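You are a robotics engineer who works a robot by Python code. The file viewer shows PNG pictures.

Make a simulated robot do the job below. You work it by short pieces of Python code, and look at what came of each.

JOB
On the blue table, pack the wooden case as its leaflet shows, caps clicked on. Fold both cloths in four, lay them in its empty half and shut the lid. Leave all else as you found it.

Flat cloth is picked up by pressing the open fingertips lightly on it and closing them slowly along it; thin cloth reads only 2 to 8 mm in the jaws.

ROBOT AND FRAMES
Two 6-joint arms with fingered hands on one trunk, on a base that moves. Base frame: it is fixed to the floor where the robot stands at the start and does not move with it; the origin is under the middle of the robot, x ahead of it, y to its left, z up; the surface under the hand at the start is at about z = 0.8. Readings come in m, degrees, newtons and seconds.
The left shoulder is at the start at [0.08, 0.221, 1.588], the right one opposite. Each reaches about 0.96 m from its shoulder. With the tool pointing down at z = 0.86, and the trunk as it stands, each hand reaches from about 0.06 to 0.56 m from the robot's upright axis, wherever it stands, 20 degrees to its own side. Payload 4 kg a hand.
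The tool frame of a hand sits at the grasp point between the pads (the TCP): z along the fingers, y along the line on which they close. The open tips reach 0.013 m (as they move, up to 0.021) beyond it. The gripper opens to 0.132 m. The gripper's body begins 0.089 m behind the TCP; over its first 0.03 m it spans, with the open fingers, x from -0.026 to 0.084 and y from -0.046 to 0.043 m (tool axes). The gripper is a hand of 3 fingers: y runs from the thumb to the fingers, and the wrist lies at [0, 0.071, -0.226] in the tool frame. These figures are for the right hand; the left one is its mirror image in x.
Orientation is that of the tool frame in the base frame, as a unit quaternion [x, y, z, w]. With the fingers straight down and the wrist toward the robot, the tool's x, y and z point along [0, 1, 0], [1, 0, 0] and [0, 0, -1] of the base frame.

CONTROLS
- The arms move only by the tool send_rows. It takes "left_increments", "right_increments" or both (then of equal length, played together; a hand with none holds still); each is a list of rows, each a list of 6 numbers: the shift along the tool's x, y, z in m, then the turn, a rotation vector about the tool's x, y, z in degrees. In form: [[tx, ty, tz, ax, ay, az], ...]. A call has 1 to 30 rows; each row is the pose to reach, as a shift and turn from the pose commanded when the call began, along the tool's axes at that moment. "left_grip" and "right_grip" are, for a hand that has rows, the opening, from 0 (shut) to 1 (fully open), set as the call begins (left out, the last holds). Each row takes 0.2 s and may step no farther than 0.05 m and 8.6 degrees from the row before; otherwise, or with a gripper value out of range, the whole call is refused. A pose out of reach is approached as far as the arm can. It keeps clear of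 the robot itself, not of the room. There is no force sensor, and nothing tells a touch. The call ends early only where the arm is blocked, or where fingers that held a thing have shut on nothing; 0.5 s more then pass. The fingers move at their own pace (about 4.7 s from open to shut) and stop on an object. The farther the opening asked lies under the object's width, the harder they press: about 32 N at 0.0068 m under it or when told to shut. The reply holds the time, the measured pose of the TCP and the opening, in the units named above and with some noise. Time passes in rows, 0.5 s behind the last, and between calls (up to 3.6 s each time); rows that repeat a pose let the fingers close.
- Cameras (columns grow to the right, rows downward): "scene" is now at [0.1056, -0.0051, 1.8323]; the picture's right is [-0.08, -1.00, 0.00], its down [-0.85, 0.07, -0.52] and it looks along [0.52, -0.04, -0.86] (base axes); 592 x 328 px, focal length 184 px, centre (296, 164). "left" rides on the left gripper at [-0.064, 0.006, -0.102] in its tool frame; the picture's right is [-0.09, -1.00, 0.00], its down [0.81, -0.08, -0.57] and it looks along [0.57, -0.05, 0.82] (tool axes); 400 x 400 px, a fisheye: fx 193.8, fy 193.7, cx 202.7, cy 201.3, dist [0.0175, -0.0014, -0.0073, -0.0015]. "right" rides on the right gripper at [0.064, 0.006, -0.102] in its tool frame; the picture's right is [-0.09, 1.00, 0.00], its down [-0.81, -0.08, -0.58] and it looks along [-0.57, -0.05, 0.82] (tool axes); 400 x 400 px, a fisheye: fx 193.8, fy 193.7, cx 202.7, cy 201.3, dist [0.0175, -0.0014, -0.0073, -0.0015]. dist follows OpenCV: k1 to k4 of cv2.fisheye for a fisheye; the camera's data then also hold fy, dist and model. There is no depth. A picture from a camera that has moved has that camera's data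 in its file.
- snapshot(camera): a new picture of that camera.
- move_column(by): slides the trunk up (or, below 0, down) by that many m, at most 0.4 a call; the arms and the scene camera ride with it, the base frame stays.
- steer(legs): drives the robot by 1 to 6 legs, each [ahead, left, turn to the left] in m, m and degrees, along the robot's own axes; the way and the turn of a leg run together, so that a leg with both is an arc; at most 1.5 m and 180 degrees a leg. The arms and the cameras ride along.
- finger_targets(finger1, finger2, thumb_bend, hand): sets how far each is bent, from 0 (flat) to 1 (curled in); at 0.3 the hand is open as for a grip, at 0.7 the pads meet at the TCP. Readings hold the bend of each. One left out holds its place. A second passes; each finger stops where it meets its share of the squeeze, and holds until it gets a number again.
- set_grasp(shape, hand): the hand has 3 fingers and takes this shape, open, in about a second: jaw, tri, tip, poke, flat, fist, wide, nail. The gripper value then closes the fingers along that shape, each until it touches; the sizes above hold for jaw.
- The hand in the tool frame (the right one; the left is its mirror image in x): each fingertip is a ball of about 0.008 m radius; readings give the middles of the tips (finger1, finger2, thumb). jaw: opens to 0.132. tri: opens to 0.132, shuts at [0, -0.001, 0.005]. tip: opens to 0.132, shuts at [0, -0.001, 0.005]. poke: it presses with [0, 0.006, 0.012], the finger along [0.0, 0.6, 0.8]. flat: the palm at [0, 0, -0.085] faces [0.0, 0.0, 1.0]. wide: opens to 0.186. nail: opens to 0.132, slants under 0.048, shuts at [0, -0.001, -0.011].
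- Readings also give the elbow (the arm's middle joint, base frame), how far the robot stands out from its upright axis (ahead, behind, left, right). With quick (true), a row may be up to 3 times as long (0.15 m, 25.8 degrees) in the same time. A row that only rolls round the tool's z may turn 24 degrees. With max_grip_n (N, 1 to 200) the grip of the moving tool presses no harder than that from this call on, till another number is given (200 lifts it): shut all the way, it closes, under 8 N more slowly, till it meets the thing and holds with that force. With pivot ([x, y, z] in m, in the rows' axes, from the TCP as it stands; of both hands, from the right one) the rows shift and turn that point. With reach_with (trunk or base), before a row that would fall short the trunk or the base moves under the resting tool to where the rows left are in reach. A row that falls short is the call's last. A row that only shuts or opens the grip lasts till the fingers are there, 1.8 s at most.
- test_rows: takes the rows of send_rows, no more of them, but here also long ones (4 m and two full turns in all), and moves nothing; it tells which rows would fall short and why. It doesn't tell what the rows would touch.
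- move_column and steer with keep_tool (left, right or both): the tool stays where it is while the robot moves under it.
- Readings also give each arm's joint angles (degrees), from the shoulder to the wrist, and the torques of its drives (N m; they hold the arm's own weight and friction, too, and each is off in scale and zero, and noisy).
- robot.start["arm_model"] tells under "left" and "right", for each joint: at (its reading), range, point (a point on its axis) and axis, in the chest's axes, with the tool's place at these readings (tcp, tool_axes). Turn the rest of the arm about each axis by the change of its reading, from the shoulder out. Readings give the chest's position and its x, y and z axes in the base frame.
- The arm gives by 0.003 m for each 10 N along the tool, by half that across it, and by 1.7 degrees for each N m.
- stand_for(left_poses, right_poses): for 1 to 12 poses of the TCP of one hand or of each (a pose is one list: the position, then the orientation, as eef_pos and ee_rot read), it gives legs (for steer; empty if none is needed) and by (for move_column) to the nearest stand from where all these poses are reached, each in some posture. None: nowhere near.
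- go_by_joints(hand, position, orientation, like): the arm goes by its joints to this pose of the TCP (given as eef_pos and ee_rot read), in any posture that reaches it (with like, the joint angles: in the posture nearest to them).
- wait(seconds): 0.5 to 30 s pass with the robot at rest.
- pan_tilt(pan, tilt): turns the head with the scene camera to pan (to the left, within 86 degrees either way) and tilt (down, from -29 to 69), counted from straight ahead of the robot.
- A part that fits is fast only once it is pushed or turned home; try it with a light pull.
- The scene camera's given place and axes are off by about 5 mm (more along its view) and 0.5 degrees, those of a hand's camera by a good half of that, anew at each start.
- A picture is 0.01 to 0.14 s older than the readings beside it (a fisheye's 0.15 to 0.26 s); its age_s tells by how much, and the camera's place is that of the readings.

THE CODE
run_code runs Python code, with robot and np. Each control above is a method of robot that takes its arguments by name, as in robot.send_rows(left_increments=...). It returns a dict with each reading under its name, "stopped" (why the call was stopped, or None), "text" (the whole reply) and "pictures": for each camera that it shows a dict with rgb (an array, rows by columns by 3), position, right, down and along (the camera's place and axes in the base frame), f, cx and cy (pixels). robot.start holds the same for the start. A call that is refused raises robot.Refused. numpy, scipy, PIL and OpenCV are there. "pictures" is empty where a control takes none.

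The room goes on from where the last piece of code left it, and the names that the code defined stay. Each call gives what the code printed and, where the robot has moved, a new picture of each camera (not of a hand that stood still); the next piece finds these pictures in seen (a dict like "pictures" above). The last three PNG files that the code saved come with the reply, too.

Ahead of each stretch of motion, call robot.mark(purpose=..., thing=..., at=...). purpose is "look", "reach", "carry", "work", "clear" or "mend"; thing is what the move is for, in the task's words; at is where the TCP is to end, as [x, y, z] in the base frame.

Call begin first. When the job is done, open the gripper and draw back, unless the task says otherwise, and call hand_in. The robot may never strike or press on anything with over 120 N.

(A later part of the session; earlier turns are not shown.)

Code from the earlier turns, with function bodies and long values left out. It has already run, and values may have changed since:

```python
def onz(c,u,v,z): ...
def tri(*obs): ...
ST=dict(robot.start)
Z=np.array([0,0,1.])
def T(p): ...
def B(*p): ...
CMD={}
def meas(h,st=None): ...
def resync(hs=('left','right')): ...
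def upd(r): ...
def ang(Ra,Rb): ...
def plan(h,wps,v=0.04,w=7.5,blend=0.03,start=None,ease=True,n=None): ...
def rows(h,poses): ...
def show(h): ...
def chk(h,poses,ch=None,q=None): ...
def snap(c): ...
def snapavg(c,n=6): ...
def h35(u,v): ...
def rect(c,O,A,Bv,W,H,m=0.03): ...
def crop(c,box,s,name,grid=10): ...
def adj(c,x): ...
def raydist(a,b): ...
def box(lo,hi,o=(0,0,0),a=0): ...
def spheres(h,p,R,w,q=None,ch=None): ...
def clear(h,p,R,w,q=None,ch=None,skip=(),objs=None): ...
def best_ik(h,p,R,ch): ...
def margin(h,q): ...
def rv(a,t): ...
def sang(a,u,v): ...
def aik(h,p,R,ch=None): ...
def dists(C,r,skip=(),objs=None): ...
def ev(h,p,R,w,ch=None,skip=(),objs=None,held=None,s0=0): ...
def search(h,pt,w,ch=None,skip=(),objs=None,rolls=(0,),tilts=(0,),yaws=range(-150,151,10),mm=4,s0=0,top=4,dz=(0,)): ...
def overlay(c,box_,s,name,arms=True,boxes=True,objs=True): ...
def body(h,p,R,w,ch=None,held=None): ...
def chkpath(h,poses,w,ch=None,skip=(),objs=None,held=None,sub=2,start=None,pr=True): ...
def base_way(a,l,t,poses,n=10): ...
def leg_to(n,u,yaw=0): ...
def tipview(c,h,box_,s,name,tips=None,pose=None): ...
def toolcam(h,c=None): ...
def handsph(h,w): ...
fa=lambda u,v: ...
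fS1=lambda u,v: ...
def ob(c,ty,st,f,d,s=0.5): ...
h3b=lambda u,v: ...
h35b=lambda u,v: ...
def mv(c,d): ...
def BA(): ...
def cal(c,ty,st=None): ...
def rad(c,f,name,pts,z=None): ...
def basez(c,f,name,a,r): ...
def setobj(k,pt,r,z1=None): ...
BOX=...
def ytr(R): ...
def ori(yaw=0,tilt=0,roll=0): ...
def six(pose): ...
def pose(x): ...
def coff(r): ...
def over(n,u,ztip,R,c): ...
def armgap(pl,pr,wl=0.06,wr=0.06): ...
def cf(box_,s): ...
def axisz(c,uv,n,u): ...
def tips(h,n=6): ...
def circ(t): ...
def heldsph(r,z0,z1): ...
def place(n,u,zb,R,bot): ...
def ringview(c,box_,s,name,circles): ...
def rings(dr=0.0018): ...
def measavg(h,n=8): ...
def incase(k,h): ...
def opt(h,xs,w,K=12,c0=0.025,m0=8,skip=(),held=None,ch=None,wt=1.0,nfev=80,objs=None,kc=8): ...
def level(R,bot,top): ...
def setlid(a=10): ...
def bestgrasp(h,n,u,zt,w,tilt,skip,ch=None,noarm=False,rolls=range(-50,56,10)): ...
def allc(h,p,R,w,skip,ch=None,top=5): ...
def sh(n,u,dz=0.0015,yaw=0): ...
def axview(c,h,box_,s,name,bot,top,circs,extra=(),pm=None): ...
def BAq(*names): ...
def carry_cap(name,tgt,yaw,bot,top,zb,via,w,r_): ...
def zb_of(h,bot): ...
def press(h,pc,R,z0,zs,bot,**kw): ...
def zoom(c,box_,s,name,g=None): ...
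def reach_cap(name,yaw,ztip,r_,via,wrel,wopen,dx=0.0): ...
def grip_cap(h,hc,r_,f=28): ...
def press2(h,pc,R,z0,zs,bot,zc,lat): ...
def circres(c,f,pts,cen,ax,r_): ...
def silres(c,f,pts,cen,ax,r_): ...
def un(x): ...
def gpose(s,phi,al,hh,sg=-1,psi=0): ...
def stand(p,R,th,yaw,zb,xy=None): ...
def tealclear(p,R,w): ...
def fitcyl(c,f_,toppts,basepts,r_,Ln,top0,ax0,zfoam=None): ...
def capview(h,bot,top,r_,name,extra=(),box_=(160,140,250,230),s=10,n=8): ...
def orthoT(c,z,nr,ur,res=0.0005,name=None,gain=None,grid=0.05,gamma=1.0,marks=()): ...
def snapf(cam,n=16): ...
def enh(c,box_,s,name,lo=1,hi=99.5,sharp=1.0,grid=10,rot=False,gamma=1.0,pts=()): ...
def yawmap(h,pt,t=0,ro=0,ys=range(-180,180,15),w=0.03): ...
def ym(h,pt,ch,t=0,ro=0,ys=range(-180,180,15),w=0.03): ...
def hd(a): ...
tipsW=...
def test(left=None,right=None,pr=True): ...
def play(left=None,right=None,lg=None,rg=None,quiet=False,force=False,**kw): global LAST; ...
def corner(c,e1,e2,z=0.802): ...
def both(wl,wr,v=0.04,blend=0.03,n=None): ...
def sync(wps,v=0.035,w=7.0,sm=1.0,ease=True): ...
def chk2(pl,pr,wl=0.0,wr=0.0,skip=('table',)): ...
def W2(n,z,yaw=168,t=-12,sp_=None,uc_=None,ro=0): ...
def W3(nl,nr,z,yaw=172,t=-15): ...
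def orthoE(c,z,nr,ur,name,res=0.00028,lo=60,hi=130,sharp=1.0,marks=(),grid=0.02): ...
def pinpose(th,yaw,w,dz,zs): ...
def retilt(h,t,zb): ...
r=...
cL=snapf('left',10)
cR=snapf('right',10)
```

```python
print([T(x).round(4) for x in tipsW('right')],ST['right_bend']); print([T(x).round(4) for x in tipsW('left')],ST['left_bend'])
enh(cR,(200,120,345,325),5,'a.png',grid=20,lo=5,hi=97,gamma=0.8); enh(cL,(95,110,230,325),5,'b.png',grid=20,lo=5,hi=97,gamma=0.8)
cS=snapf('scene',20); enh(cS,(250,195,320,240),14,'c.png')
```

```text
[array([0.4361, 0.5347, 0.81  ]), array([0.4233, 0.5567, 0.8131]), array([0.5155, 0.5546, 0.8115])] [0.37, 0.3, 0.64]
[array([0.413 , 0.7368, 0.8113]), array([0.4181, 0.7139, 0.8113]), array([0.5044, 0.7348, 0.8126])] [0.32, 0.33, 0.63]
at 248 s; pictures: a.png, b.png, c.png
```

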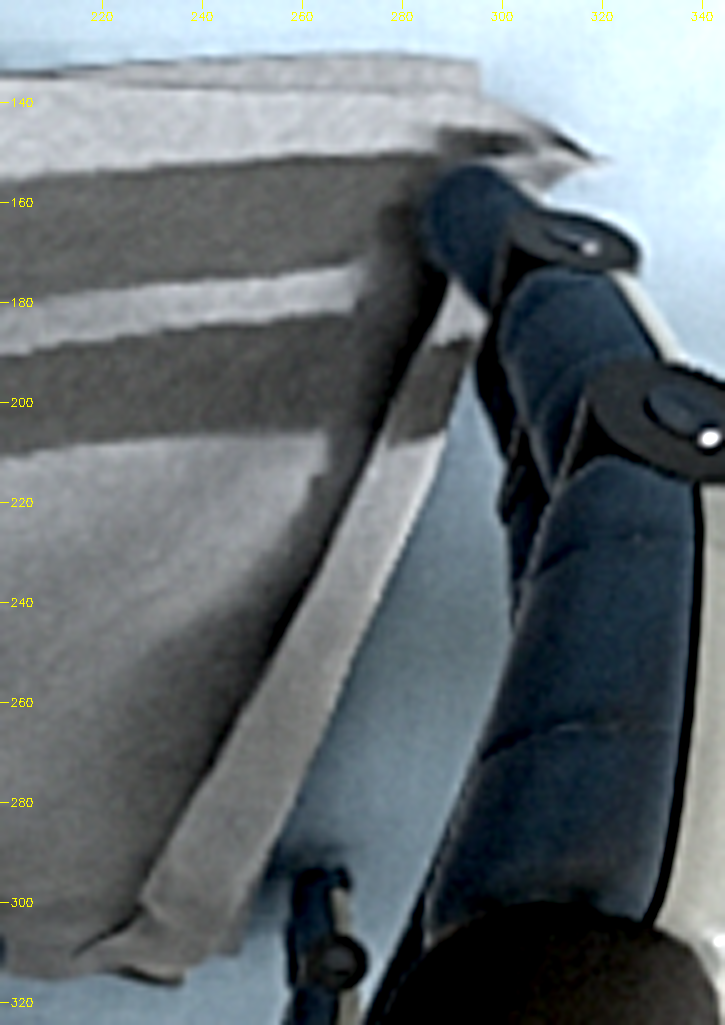

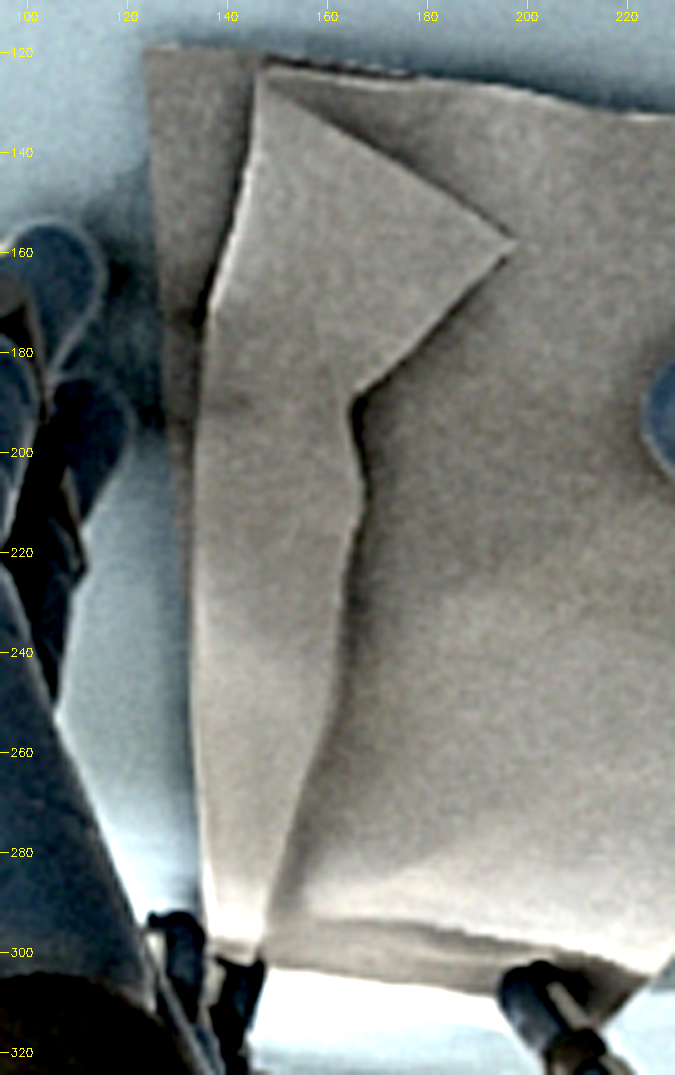

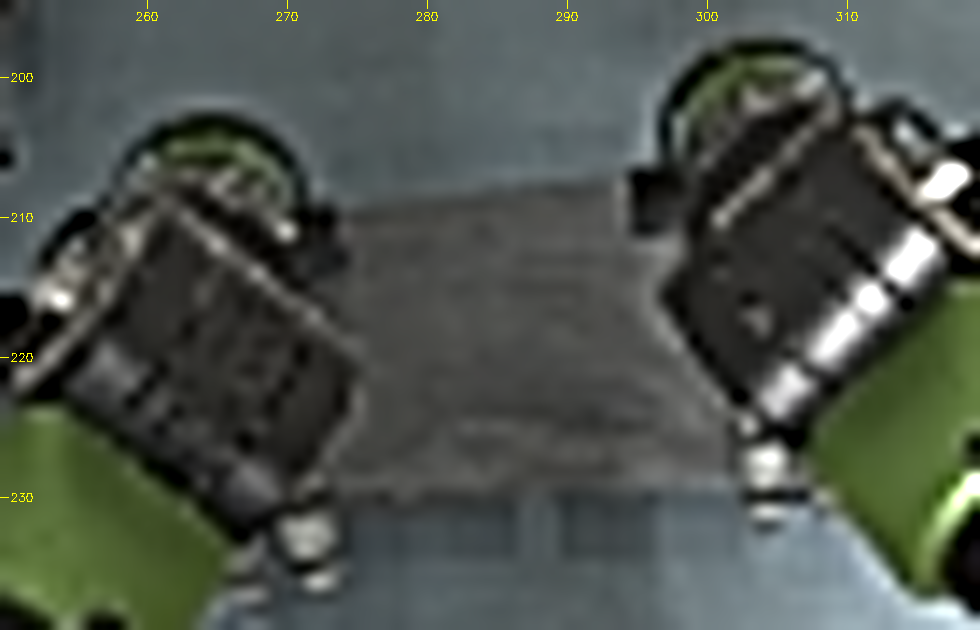

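```python
tpL=np.array([0.0,-0.0195,0.0038])
def thumbat(n,u,zb,y=186,t=8,ro=0,tp=None):
    R=ori(y,t,ro); return (B(n,u,zb+0.008)-R@(tpL if tp is None else tp),R)
wps=[thumbat(0.503,0.733,0.811,186,5,2),thumbat(0.480,0.665,0.812,186,9,16),thumbat(0.460,0.640,0.8055,186,9,19),thumbat(0.427,0.648,0.8048,186,9,18),thumbat(0.425,0.70,0.8048,186,8,10),thumbat(0.431,0.75,0.8048,186,8,4),thumbat(0.428,0.785,0.8055,188,8,2),thumbat(0.43,0.80,0.84,192,8,0)]
pl=plan('left',wps[:2],v=0.03,blend=0.01,ease=False); pl+=plan('left',wps[2:],v=0.016,blend=0.008,start=pl[-1],ease=False)
print(len(pl),[armgap(x,meas('right'),0.09,0.09) for x in pl]); a=chkpath('left',pl,0.03,skip=('table',)); t=test(pl)
print([round(float(T(p+R@np.array([s*0.012,0.07,0.005]))[2]-0.008),3) for p,R in pl[::3] for s in(1,-1)])
if t and min(armgap(x,meas('right'),0.09,0.09) for x in pl)>0.012:
    play(left=pl)
    cL=snapf('left',10); cR=snapf('right',10)
    orthoT(cL,0.804,(0.37,0.58),(0.50,0.80),0.0003,'b.png',grid=0.02,gamma=0.8); orthoT(cR,0.804,(0.37,0.58),(0.50,0.80),0.0003,'c.png',grid=0.02,gamma=0.8)
```

```text
18 [0.078, 0.074, 0.07, 0.065, 0.063, 0.068, 0.072, 0.079, 0.087, 0.095, 0.102, 0.108, 0.114, 0.122, 0.133, 0.141, 0.143, 0.146]
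left 18 rows: m36/164 m37/169 m39/178 m43/187 m46/197 m44/210 m42/215 m41/224 m41/236 m40/237 m39/236 m39/234 m39/231 m36/231 m33/232 m31/233 m31/232 m31/232
[0.82, 0.818, 0.825, 0.818, 0.821, 0.814, 0.819, 0.814, 0.817, 0.815, 0.822, 0.821]
left T [0.4111 0.7961 0.8551] err [-0.0005  0.      0.0006] ang 0.3 w 0.0802 q [-20.0, -30.8, 0.0, 111.6, -20.1, -54.3, -139.9]
at 253 s; pictures: scene, right, left, b.png, c.png
```

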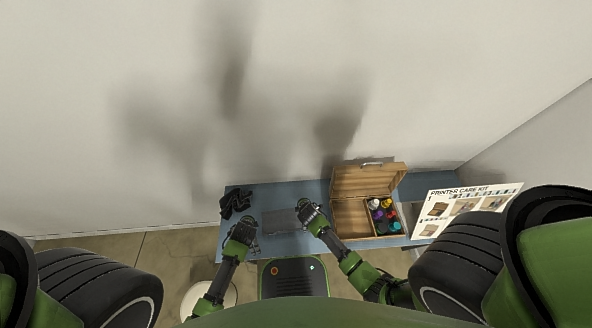

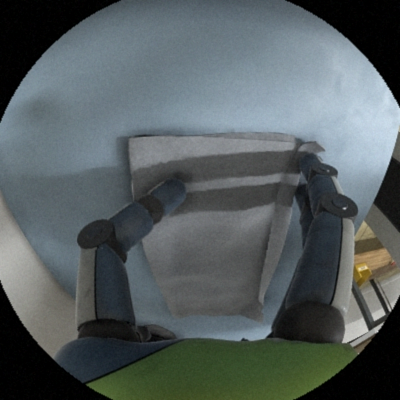

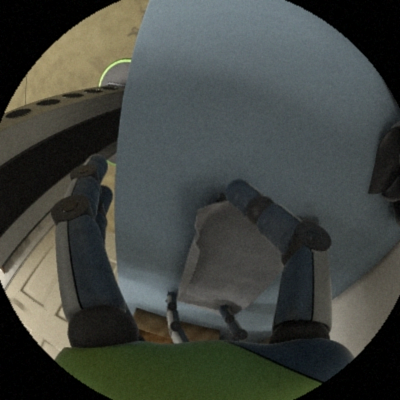

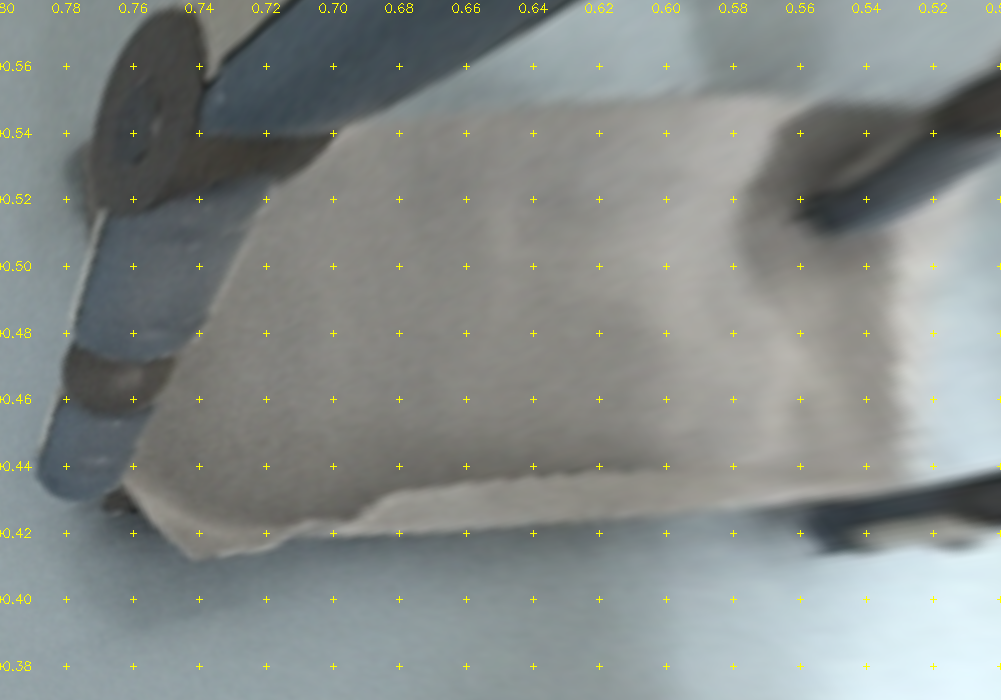

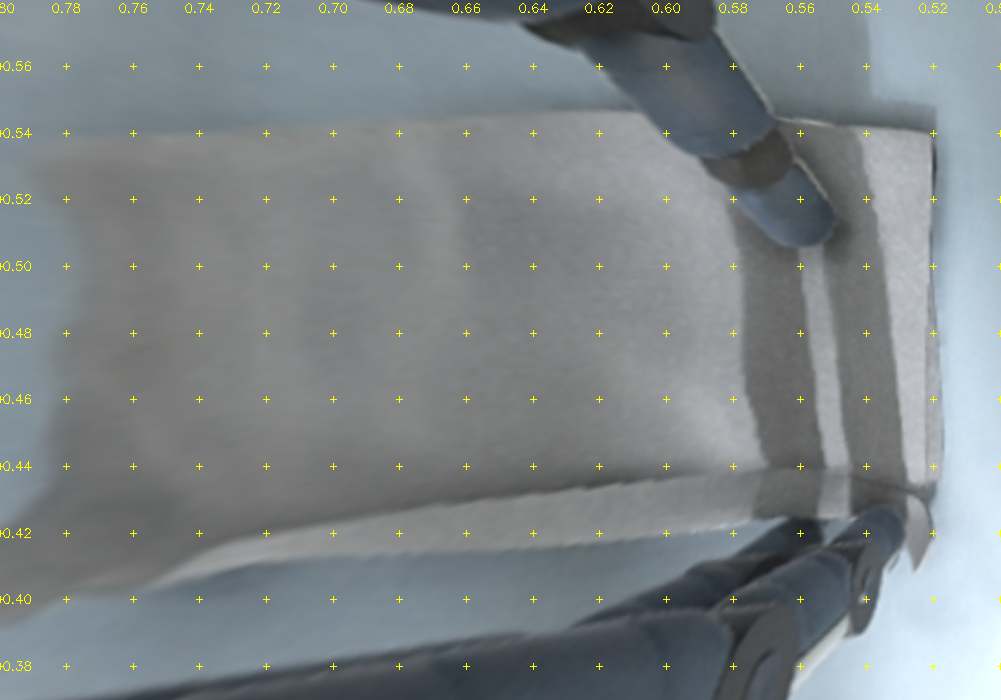

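```python
resync(['right'])
for yaw in (90,105,270,180,165,150):
  for t,ro in ((0,0),(15,0),(15,-12),(-15,0)):
    o=[]
    for pt in [(0.483,0.645,0.815),(0.47,0.60,0.98),(0.463,0.42,0.98),(0.463,0.24,0.98),(0.463,0.24,0.925),(0.463,0.365,0.826)]:
        ps=(B(*pt),ori(yaw,t,ro)); e=ev('right',*ps,0.004,skip=('table',)); q=aik('right',*ps)[0]
        o.append('m%d/%d q1=%d,%d'%(e[0],e[1]*1000,q[0],q[1]))
    print(yaw,t,ro,' | '.join(o))
```

```text
90 0 0 m8/176 q1=-48,8 | m-15/185 q1=-45,0 | m1/113 q1=-18,-16 | m25/91 q1=20,-15 | m33/42 q1=20,-16 | m29/1 q1=-6,-16
90 15 0 m18/166 q1=-42,0 | m-6/173 q1=-37,-6 | m7/114 q1=-5,-18 | m21/89 q1=31,-11 | m29/42 q1=31,-12 | m36/9 q1=6,-17
90 15 -12 m22/166 q1=-47,-4 | m0/182 q1=-43,-11 | m17/113 q1=-6,-26 | m23/89 q1=36,-17 | m32/42 q1=36,-18 | m42/7 q1=8,-23
90 -15 0 m2/175 q1=-53,18 | m-21/195 q1=-50,5 | m-4/112 q1=-28,-13 | m26/93 q1=8,-18 | m31/44 q1=8,-18 | m19/-3 q1=-18,-13
105 0 0 m14/180 q1=-50,5 | m-7/178 q1=-46,-2 | m11/114 q1=-19,-19 | m23/91 q1=22,-18 | m32/42 q1=22,-19 | m39/0 q1=-6,-19
105 15 0 m23/168 q1=-42,0 | m-1/165 q1=-38,-6 | m14/106 q1=-5,-18 | m25/89 q1=31,-11 | m34/42 q1=31,-12 | m42/6 q1=7,-17
105 15 -12 m29/165 q1=-46,-5 | m7/170 q1=-41,-13 | m17/117 q1=-3,-26 | m24/90 q1=38,-16 | m32/42 q1=38,-17 | m42/9 q1=11,-23
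105 -15 0 m7/197 q1=-56,14 | m-13/193 q1=-53,1 | m5/115 q1=-31,-18 | m24/93 q1=11,-23 | m33/44 q1=11,-23 | m30/-5 q1=-20,-18
270 0 0 m53/144 q1=-31,-6 | m28/157 q1=-25,-13 | m5/69 q1=12,-17 | m-14/69 q1=42,-4 | m-6/43 q1=42,-5 | m18/1 q1=23,-13
270 15 0 m48/144 q1=-39,-1 | m22/157 q1=-34,-8 | m10/75 q1=0,-18 | m-5/68 q1=34,-9 | m3/45 q1=34,-10 | m28/-3 q1=11,-16
270 15 -12 m41/123 q1=-35,4 | m14/136 q1=-30,-2 | m0/51 q1=0,-11 | m-12/43 q1=30,-3 | m-3/42 q1=30,-4 | m19/-3 q1=9,-9
270 -15 0 m52/114 q1=-22,-8 | m29/146 q1=-14,-16 | m0/67 q1=23,-15 | m-20/67 q1=48,1 | m-14/38 q1=48,1 | m7/9 q1=33,-8
180 0 0 m56/167 q1=-49,-7 | m25/177 q1=-45,-15 | m-3/81 q1=-4,-30 | m22/84 q1=41,-19 | m31/42 q1=41,-20 | m12/10 q1=12,-26
180 15 0 m39/152 q1=-41,-1 | m27/157 q1=-37,-8 | m-4/67 q1=-3,-19 | m24/74 q1=33,-11 | m26/44 q1=33,-12 | m3/11 q1=9,-18
180 15 -12 m37/144 q1=-36,-6 | m27/143 q1=-30,-12 | m-6/66 q1=7,-19 | m21/75 q1=40,-7 | m26/43 q1=40,-8 | m12/12 q1=19,-16
180 -15 0 m48/169 q1=-58,-11 | m25/196 q1=-54,-22 | m2/98 q1=-6,-40 | m22/88 q1=51,-26 | m32/40 q1=51,-26 | m33/10 q1=17,-32
165 0 0 m49/169 q1=-51,-5 | m27/182 q1=-47,-13 | m16/82 q1=-9,-29 | m16/85 q1=38,-21 | m19/44 q1=38,-21 | m5/5 q1=6,-26
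165 15 0 m47/151 q1=-42,-1 | m22/164 q1=-37,-8 | m10/68 q1=-3,-19 | m9/76 q1=33,-12 | m11/46 q1=33,-13 | m0/8 q1=8,-18
165 15 -12 m56/143 q1=-37,-7 | m26/158 q1=-32,-14 | m5/71 q1=6,-21 | m10/80 q1=41,-9 | m13/46 q1=41,-10 | m-3/10 q1=19,-18
165 -15 0 m45/179 q1=-60,-6 | m28/197 q1=-58,-17 | m16/98 q1=-19,-38 | m20/89 q1=44,-30 | m30/42 q1=44,-29 | m31/3 q1=3,-32
150 0 0 m39/174 q1=-52,-2 | m19/180 q1=-48,-10 | m17/86 q1=-14,-27 | m-3/90 q1=33,-22 | m-3/46 q1=33,-22 | m34/2 q1=1,-25
150 15 0 m41/155 q1=-42,0 | m17/168 q1=-38,-7 | m21/74 q1=-4,-19 | m-5/79 q1=32,-12 | m-4/45 q1=32,-13 | m17/6 q1=8,-18
150 15 -12 m51/146 q1=-40,-7 | m25/158 q1=-34,-14 | m19/81 q1=5,-23 | m-3/88 q1=41,-11 | m0/45 q1=41,-12 | m6/8 q1=18,-20
150 -15 0 m33/187 q1=-61,-1 | m19/194 q1=-59,-12 | m18/101 q1=-27,-33 | m0/91 q1=34,-31 | m1/45 q1=34,-30 | m35/-1 q1=-8,-30
at 253 s; pictures: none, as the robot has not moved
```

```python
xr=six(CMD['right']); xl=six(CMD['left']); print(xr,xl)
r_up=play(right=[(CMD['right'][0]+Z*0.008,CMD['right'][1]),(CMD['right'][0]+Z*0.02,CMD['right'][1])]) if False else None
wF=0.044; RF=ori(91.5); pF=B(0.484,0.644,0.8135)
robot.mark(purpose='reach',thing='light grey cloth: middle of the strip',at=[float(x) for x in pF])
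pl,pr=sync([(xl+[0.01,0.005,0.01,2,0,0],xr+[0,0,0.022,0,0,0]),([0.50,0.87,0.92,-145,5,0],[0.49,0.60,0.85,135,3,0]),([0.53,0.89,0.925,-130,5,0],[0.484,0.644,0.834,91.5,0,0])],v=0.03,sm=0.6)
ok=chk2(pl,pr,0.034,0.06); print(ok,[round(float(T(p)[2]),3) for p,R in pr[:5]],ev('right',pF,RF,wF,skip=('table',)),armgap(pl[-1],(pF,RF),0.034,wF))
if ok:
    play(left=pl[:3],right=pr[:3],quiet=True)
    play(left=pl[3:],right=pr[3:],lg=0.034/0.132,rg=wF/0.132)
    cL=snapf('left',16); cR=snapf('right',16)
    orthoT(cR,0.804,(0.37,0.58),(0.49,0.80),0.0003,'a.png',grid=0.02,gamma=0.8); orthoT(cL,0.804,(0.37,0.58),(0.49,0.80),0.0003,'b.png',grid=0.02,gamma=0.8); enh(cL,(40,40,400,330),3,'c.png',grid=20,gamma=0.7)
```

```text
[   0.4975    0.553     0.8148 -174.1141    1.7186   -0.0172] [   0.4116    0.7961    0.8545 -168.        8.        0.    ]
left 16 rows: m30/224 m30/214 m29/205 m29/196 m29/186 m30/177 m30/169 m31/160 m31/153 m32/149 m32/146 m33/143 m34/139 m34/135 m35/132 m35/131
right 16 rows: m28/98 m32/103 m40/113 m49/123 m48/130 m42/138 m37/146 m32/147 m27/149 m23/152 m19/155 m15/159 m11/163 m8/169 m6/174 m5/177
gap 0.071 dist [260, 261, 262, 263, 265, 268, 272, 276, 277, 275, 273, 271, 269, 267, 266, 266]
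True [0.829, 0.838, 0.84, 0.842, 0.844] (9.1, 0.1758, 'cleft', 18) 0.085
left T [0.5305 0.8907 0.9253] err [0.0005 0.0007 0.0003] ang 0.2 w 0.0333 q [0.8, -14.7, 0.0, 112.2, -26.7, -74.7, -128.9]
right T [0.4843 0.6437 0.8316] err [ 0.0003 -0.0003 -0.0024] ang 0.4 w 0.0436 q [-48.5, 6.5, 0.0, 73.7, -27.4, -109.4, -45.5]
at 257 s; pictures: scene, right, left, a.png, b.png, c.png
```

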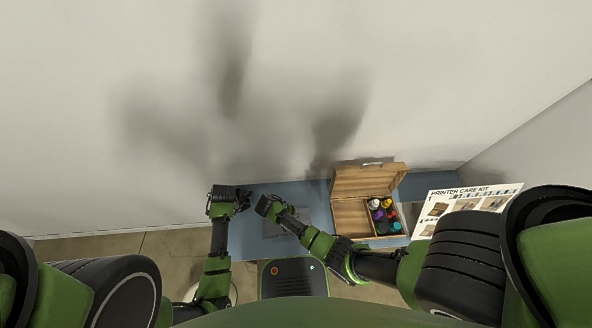

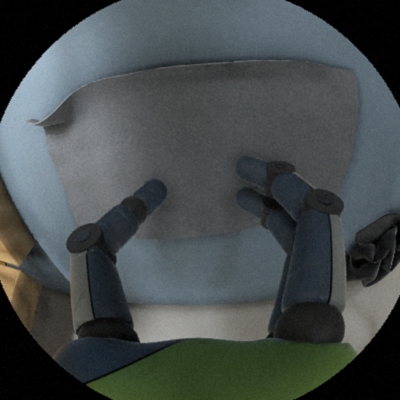

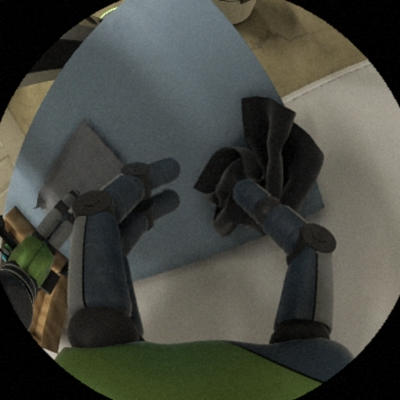

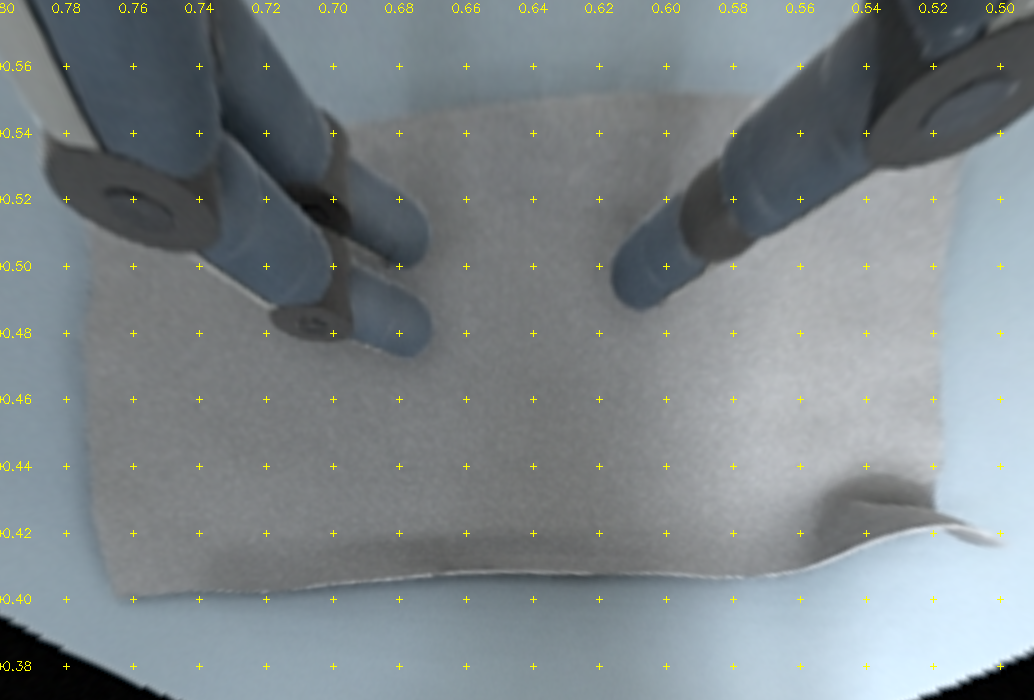

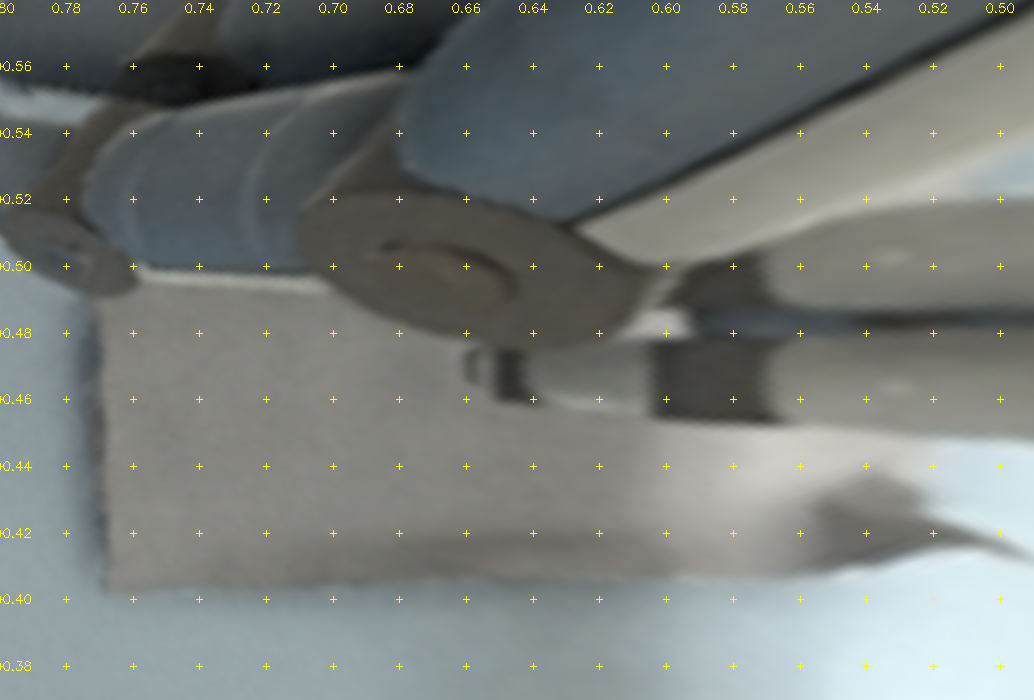

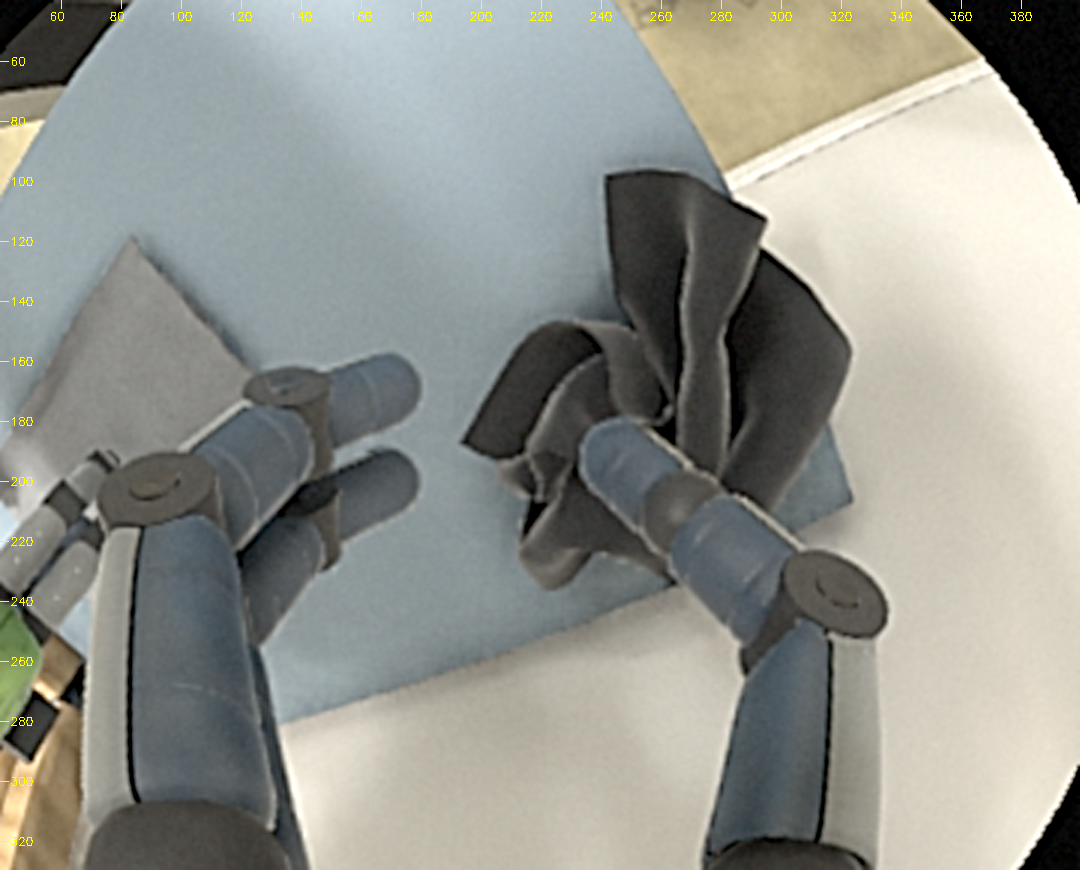

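```python
RF=ori(91.0); pF=B(0.482,0.6438,0.8135)
play(right=[(pF+Z*d,RF) for d in (0.011,0.005,0.0015,0)]); gv=meas('right')[0][2]-pF[2]; print(gv)
robot.mark(purpose='work',thing='light grey cloth: second fold',at=[float(x) for x in pF])
play(right=[(pF+Z*(gv-0.0025),RF)]*7,rg=0.0,max_grip_n=20); print(ST['right_fingertips'],ST['right_bend'])
cR=snapf('right',10); cL=snapf('left',10); enh(cR,(30,40,370,280),3,'a.png',grid=20,gamma=0.8); enh(cL,(0,100,160,260),6,'b.png',gamma=0.8,rot=True)
```

```text
right T [0.4827 0.6439 0.8152] err [0.0007 0.0001 0.0017] ang 0.3 w 0.0446 q [-48.6, 7.4, 0.0, 69.6, -26.7, -106.8, -43.5]
0.0017000000000000348
right T [0.4837 0.6447 0.8143] err [0.0017 0.0009 0.0016] ang 0.3 w 0.0026 q [-48.6, 7.4, 0.0, 69.4, -26.7, -106.6, -43.4]
[[0.0121, 0.0038, 0.0049], [-0.0126, 0.0051, 0.0042], [0.0004, -0.0092, 0.0024]] [0.72, 0.71, 0.68]
at 263 s; pictures: scene, right, a.png, b.png
```

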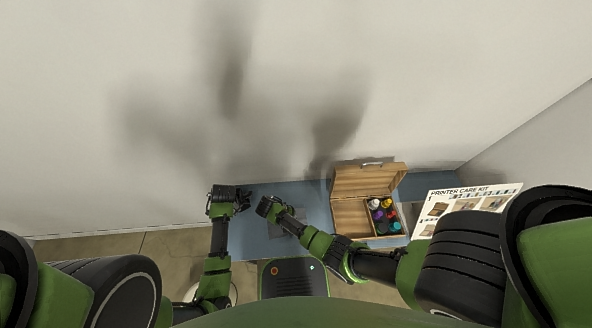

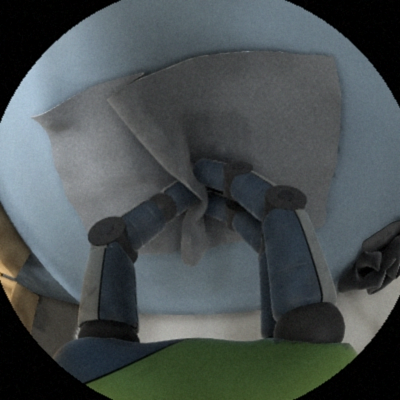

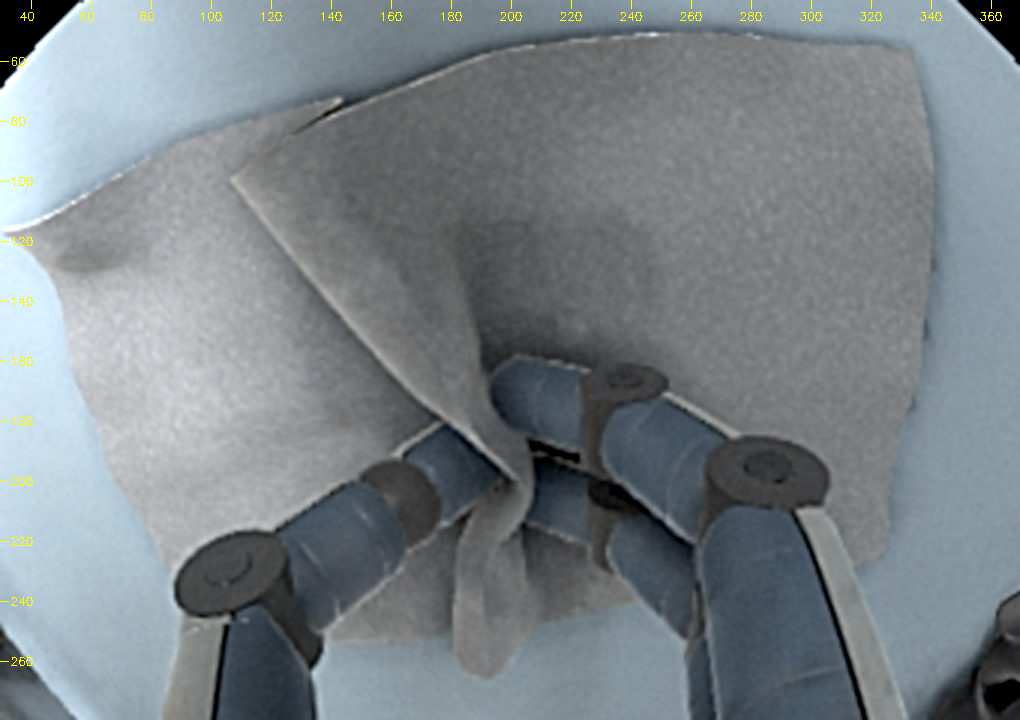

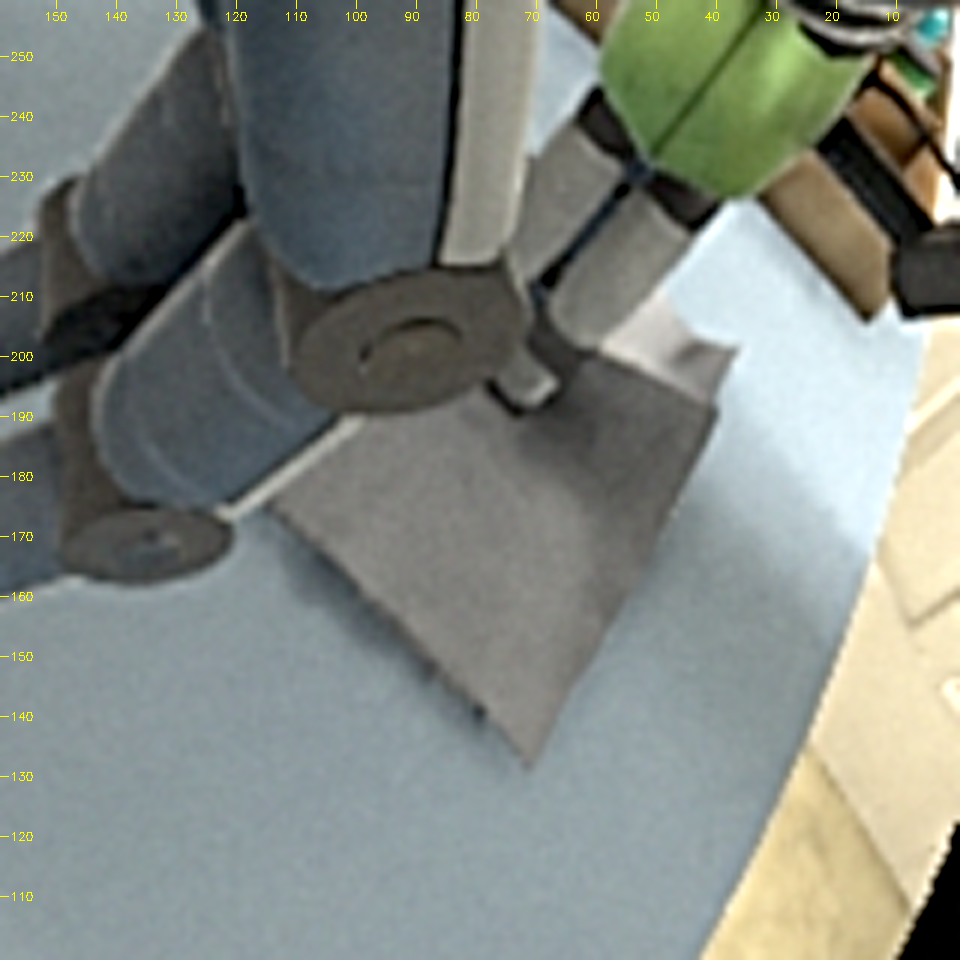

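```python
X=[[0.483,0.640,0.855,98,9,0],[0.48,0.615,0.92,108,20,-2],[0.472,0.53,0.972,106,21,-2]]
pr=plan('right',[pose(np.array(x,float)) for x in X],v=0.025,blend=0.02)
a=chkpath('right',pr,0.003,skip=('table',)); t=test(right=pr)
if t and a[0]>1:
    robot.mark(purpose='carry',thing='light grey cloth, folded in four',at=[float(x) for x in pr[-1][0]])
    play(right=pr); print(ST['right_fingertips'])
    cR=snapf('right',10); cL=snapf('left',10); cS=snapf('scene',10); enh(cR,(80,40,320,300),4,'a.png',grid=20,gamma=0.8); enh(cL,(0,130,130,300),6,'b.png',gamma=0.8,rot=True); enh(cS,(260,170,380,260),8,'c.png')
```

```text
right 10 rows: m9/175 m9/173 m10/170 m11/169 m12/155 m11/142 m11/130 m10/119 m9/113 m9/111
right T [0.4725 0.5287 0.9696] err [ 0.0005 -0.0013 -0.0024] ang 0.4 w 0.0023 q [-22.2, -14.9, 0.0, 120.6, -19.5, -105.4, -88.3]
[[0.0121, 0.0038, 0.0049], [-0.0126, 0.0051, 0.0042], [0.0004, -0.0092, 0.0024]]
at 266 s; pictures: scene, right, a.png, b.png, c.png
```

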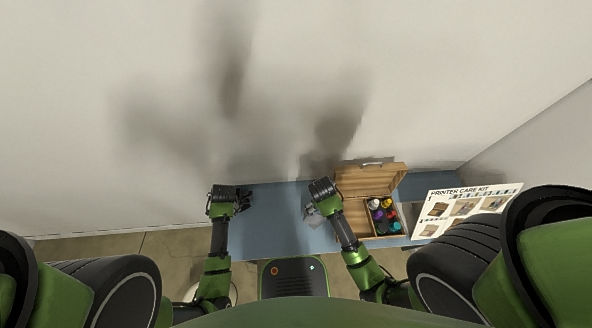

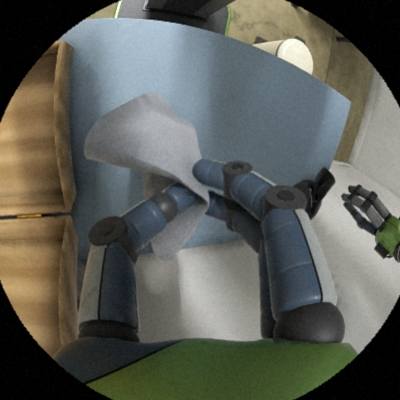

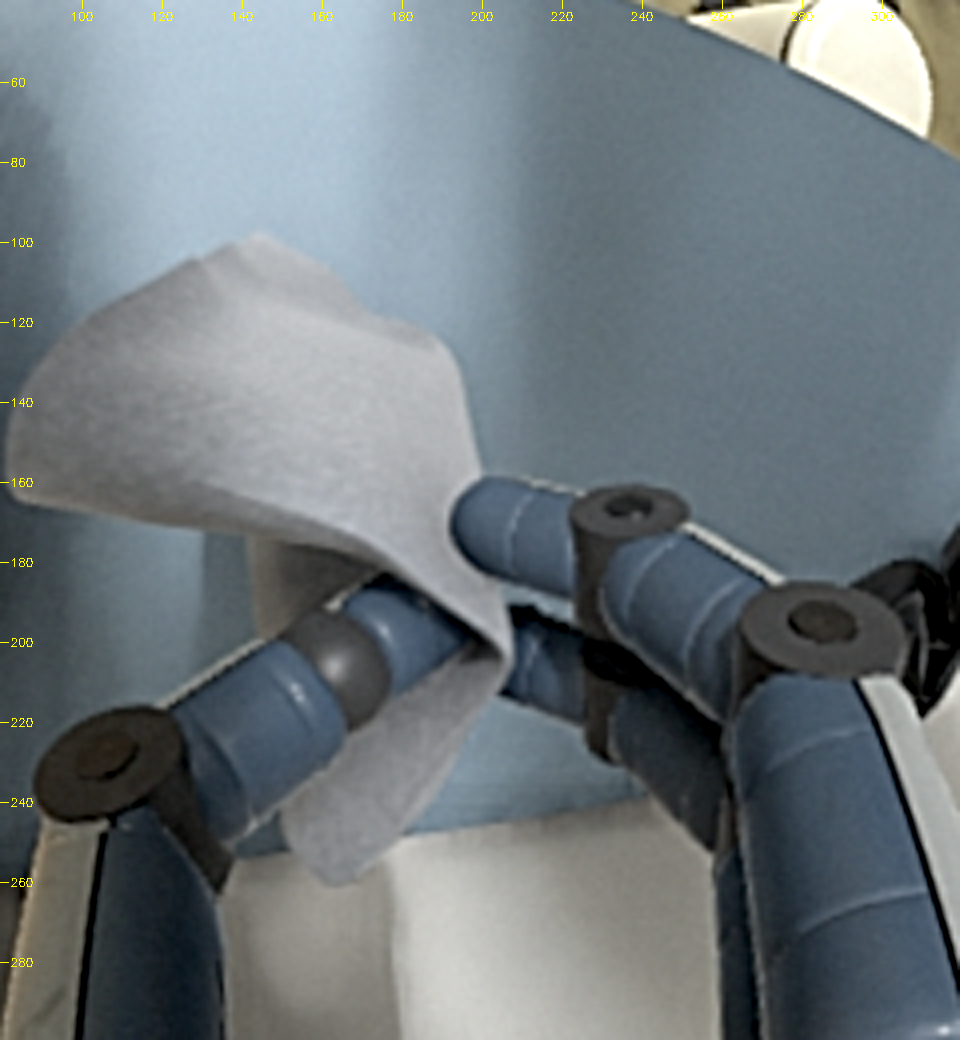

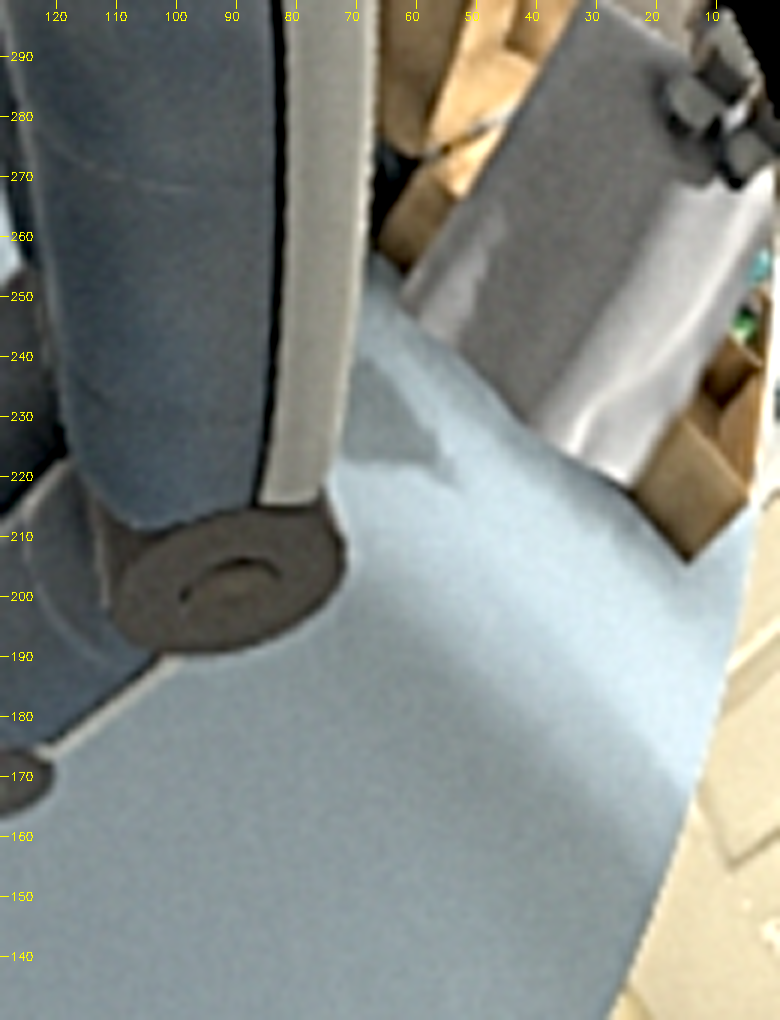

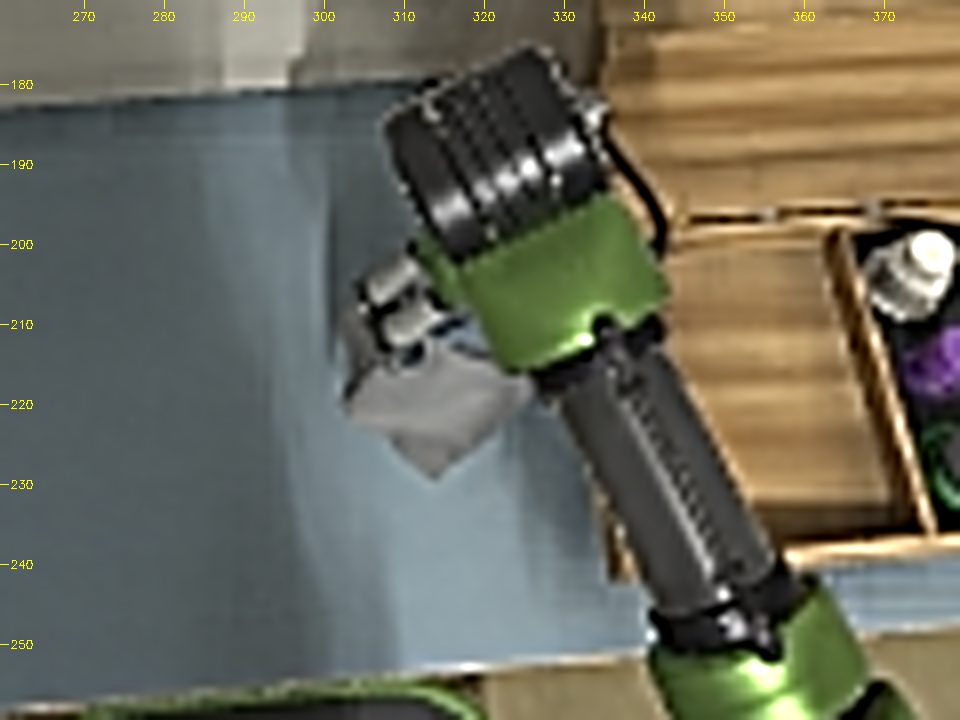

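```python
p=meas('right')[0]; print('TCP',T(p))
def tr(*o): x,e=tri(*o); return T(x).round(3),e
print('near bottom',tr((cL,24,218),(cS,314,229.5),(cR,145,98)))
print('near top',tr((cS,327,217.5),(cR,82,163)))
print('far bottom',[T(onz(cL,63,247,z)).round(3) for z in(0.84,0.85,0.86)])
print('mid bottom',tr((cL,40,228),(cR,190,125),(cS,303,220)))
orthoT(cR,0.844,(0.33,0.62),(0.18,0.47),0.0004,'a.png',grid=0.02); orthoT(cS,0.844,(0.33,0.62),(0.18,0.47),0.0004,'b.png',grid=0.02)
print({k:(BOX[k][0],BOX[k][2]) for k in('cleft','div','cfront','cback')})
```

```text
TCP [0.4725 0.5287 0.9696]
near bottom (array([0.42 , 0.509, 0.846]), [0.0037, 0.0038, 0.0068])
near top (array([0.407, 0.487, 1.089]), [0.0003, 0.0003])
far bottom [array([0.521, 0.533, 0.84 ]), array([0.519, 0.554, 0.85 ]), array([0.517, 0.576, 0.86 ])]
mid bottom (array([0.459, 0.559, 0.857]), [0.0017, 0.0071, 0.0055])
{'cleft': (array([0.463, 0.402, 0.821]), array([0.102, 0.004, 0.023])), 'div': (array([0.463 , 0.2225, 0.8205]), array([0.102 , 0.0035, 0.0225])), 'cfront': (array([0.365 , 0.2425, 0.821 ]), array([0.004 , 0.1635, 0.023 ])), 'cback': (array([0.561 , 0.2425, 0.821 ]), array([0.004 , 0.1635, 0.023 ]))}
at 266 s; pictures: a.png, b.png
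```

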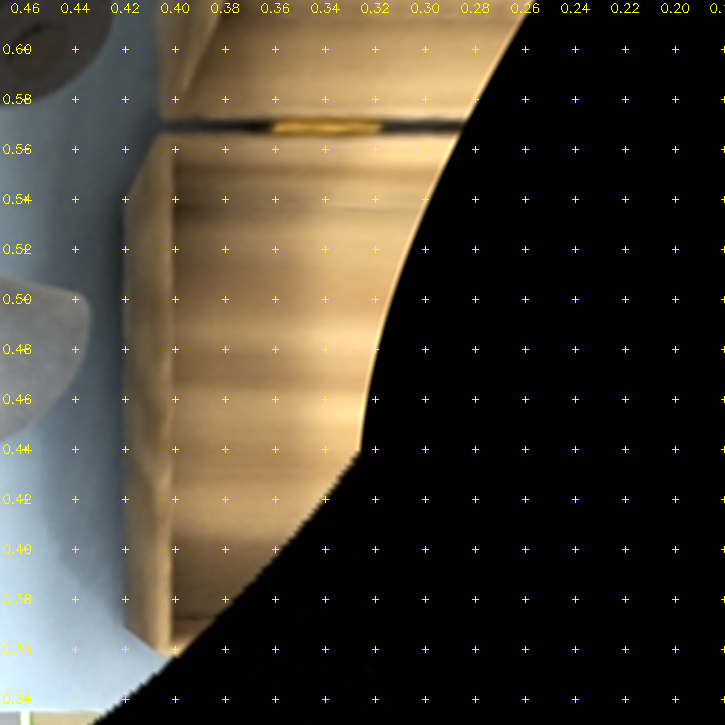

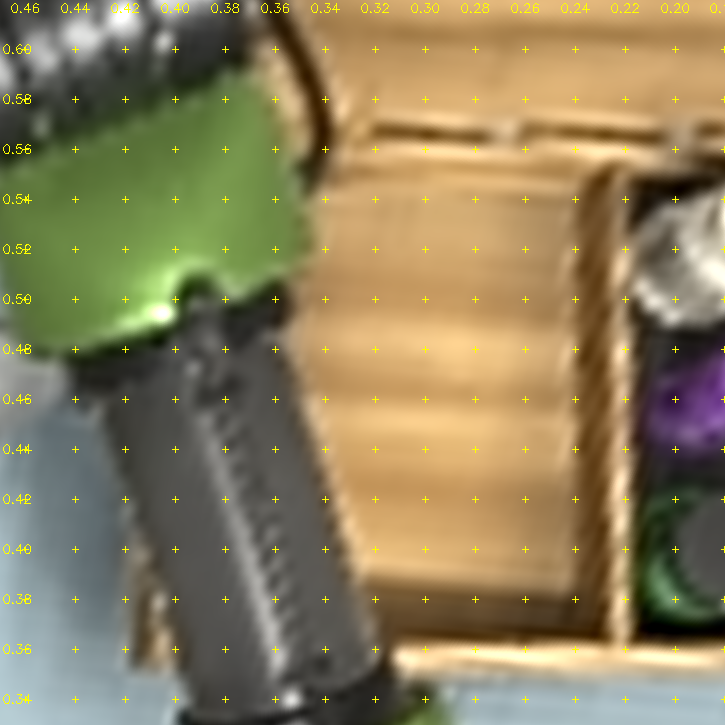

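```python
X1=[[0.469,0.44,0.993,100,17,0],[0.467,0.31,0.988,92,2,0],[0.467,0.275,0.955,90,-4,0],[0.467,0.25,0.939,90,-7,0]]
X2=[[0.467,0.27,0.917,90,-6,0],[0.467,0.325,0.865,90,-4,0],[0.467,0.358,0.829,90,-2,0]]
pr=plan('right',[pose(np.array(x,float)) for x in X1],v=0.028,blend=0.02); pr+=plan('right',[pose(np.array(x,float)) for x in X2],v=0.02,blend=0.02,start=pr[-1])
a=chkpath('right',pr,0.003,skip=('table',)); t=test(right=pr); print(a,t)
if t and a[0]>1 and a[1]>0.002:
    play(right=pr); print(ST['right_fingertips'])
    cR=snapf('right',10); cS=snapf('scene',10); enh(cR,(10,30,330,300),3,'a.png',grid=20,gamma=0.8); orthoT(cR,0.81,(0.35,0.58),(0.19,0.42),0.0003,'b.png',grid=0.02)
```

```text
right 23 rows: m9/108 m8/103 m8/102 m8/104 m8/107 m10/109 m11/109 m13/114 m16/116 m19/113 m23/87 m26/69 m29/60 m29/59 m29/60 m29/64 m28/66 m28/68 m28/61 m28/43 m28/26cleft m28/14cleft m28/9cleft
(8.3, 0.009) True
right T [0.4671 0.3562 0.8271] err [ 0.0001 -0.0018 -0.0019] ang 0.2 w 0.0023 q [-6.5, -16.6, 0.0, 95.7, -41.9, -86.3, -78.0]
[[0.0121, 0.0038, 0.0049], [-0.0126, 0.0051, 0.0042], [0.0004, -0.0092, 0.0024]]
at 272 s; pictures: scene, right, a.png, b.png
```

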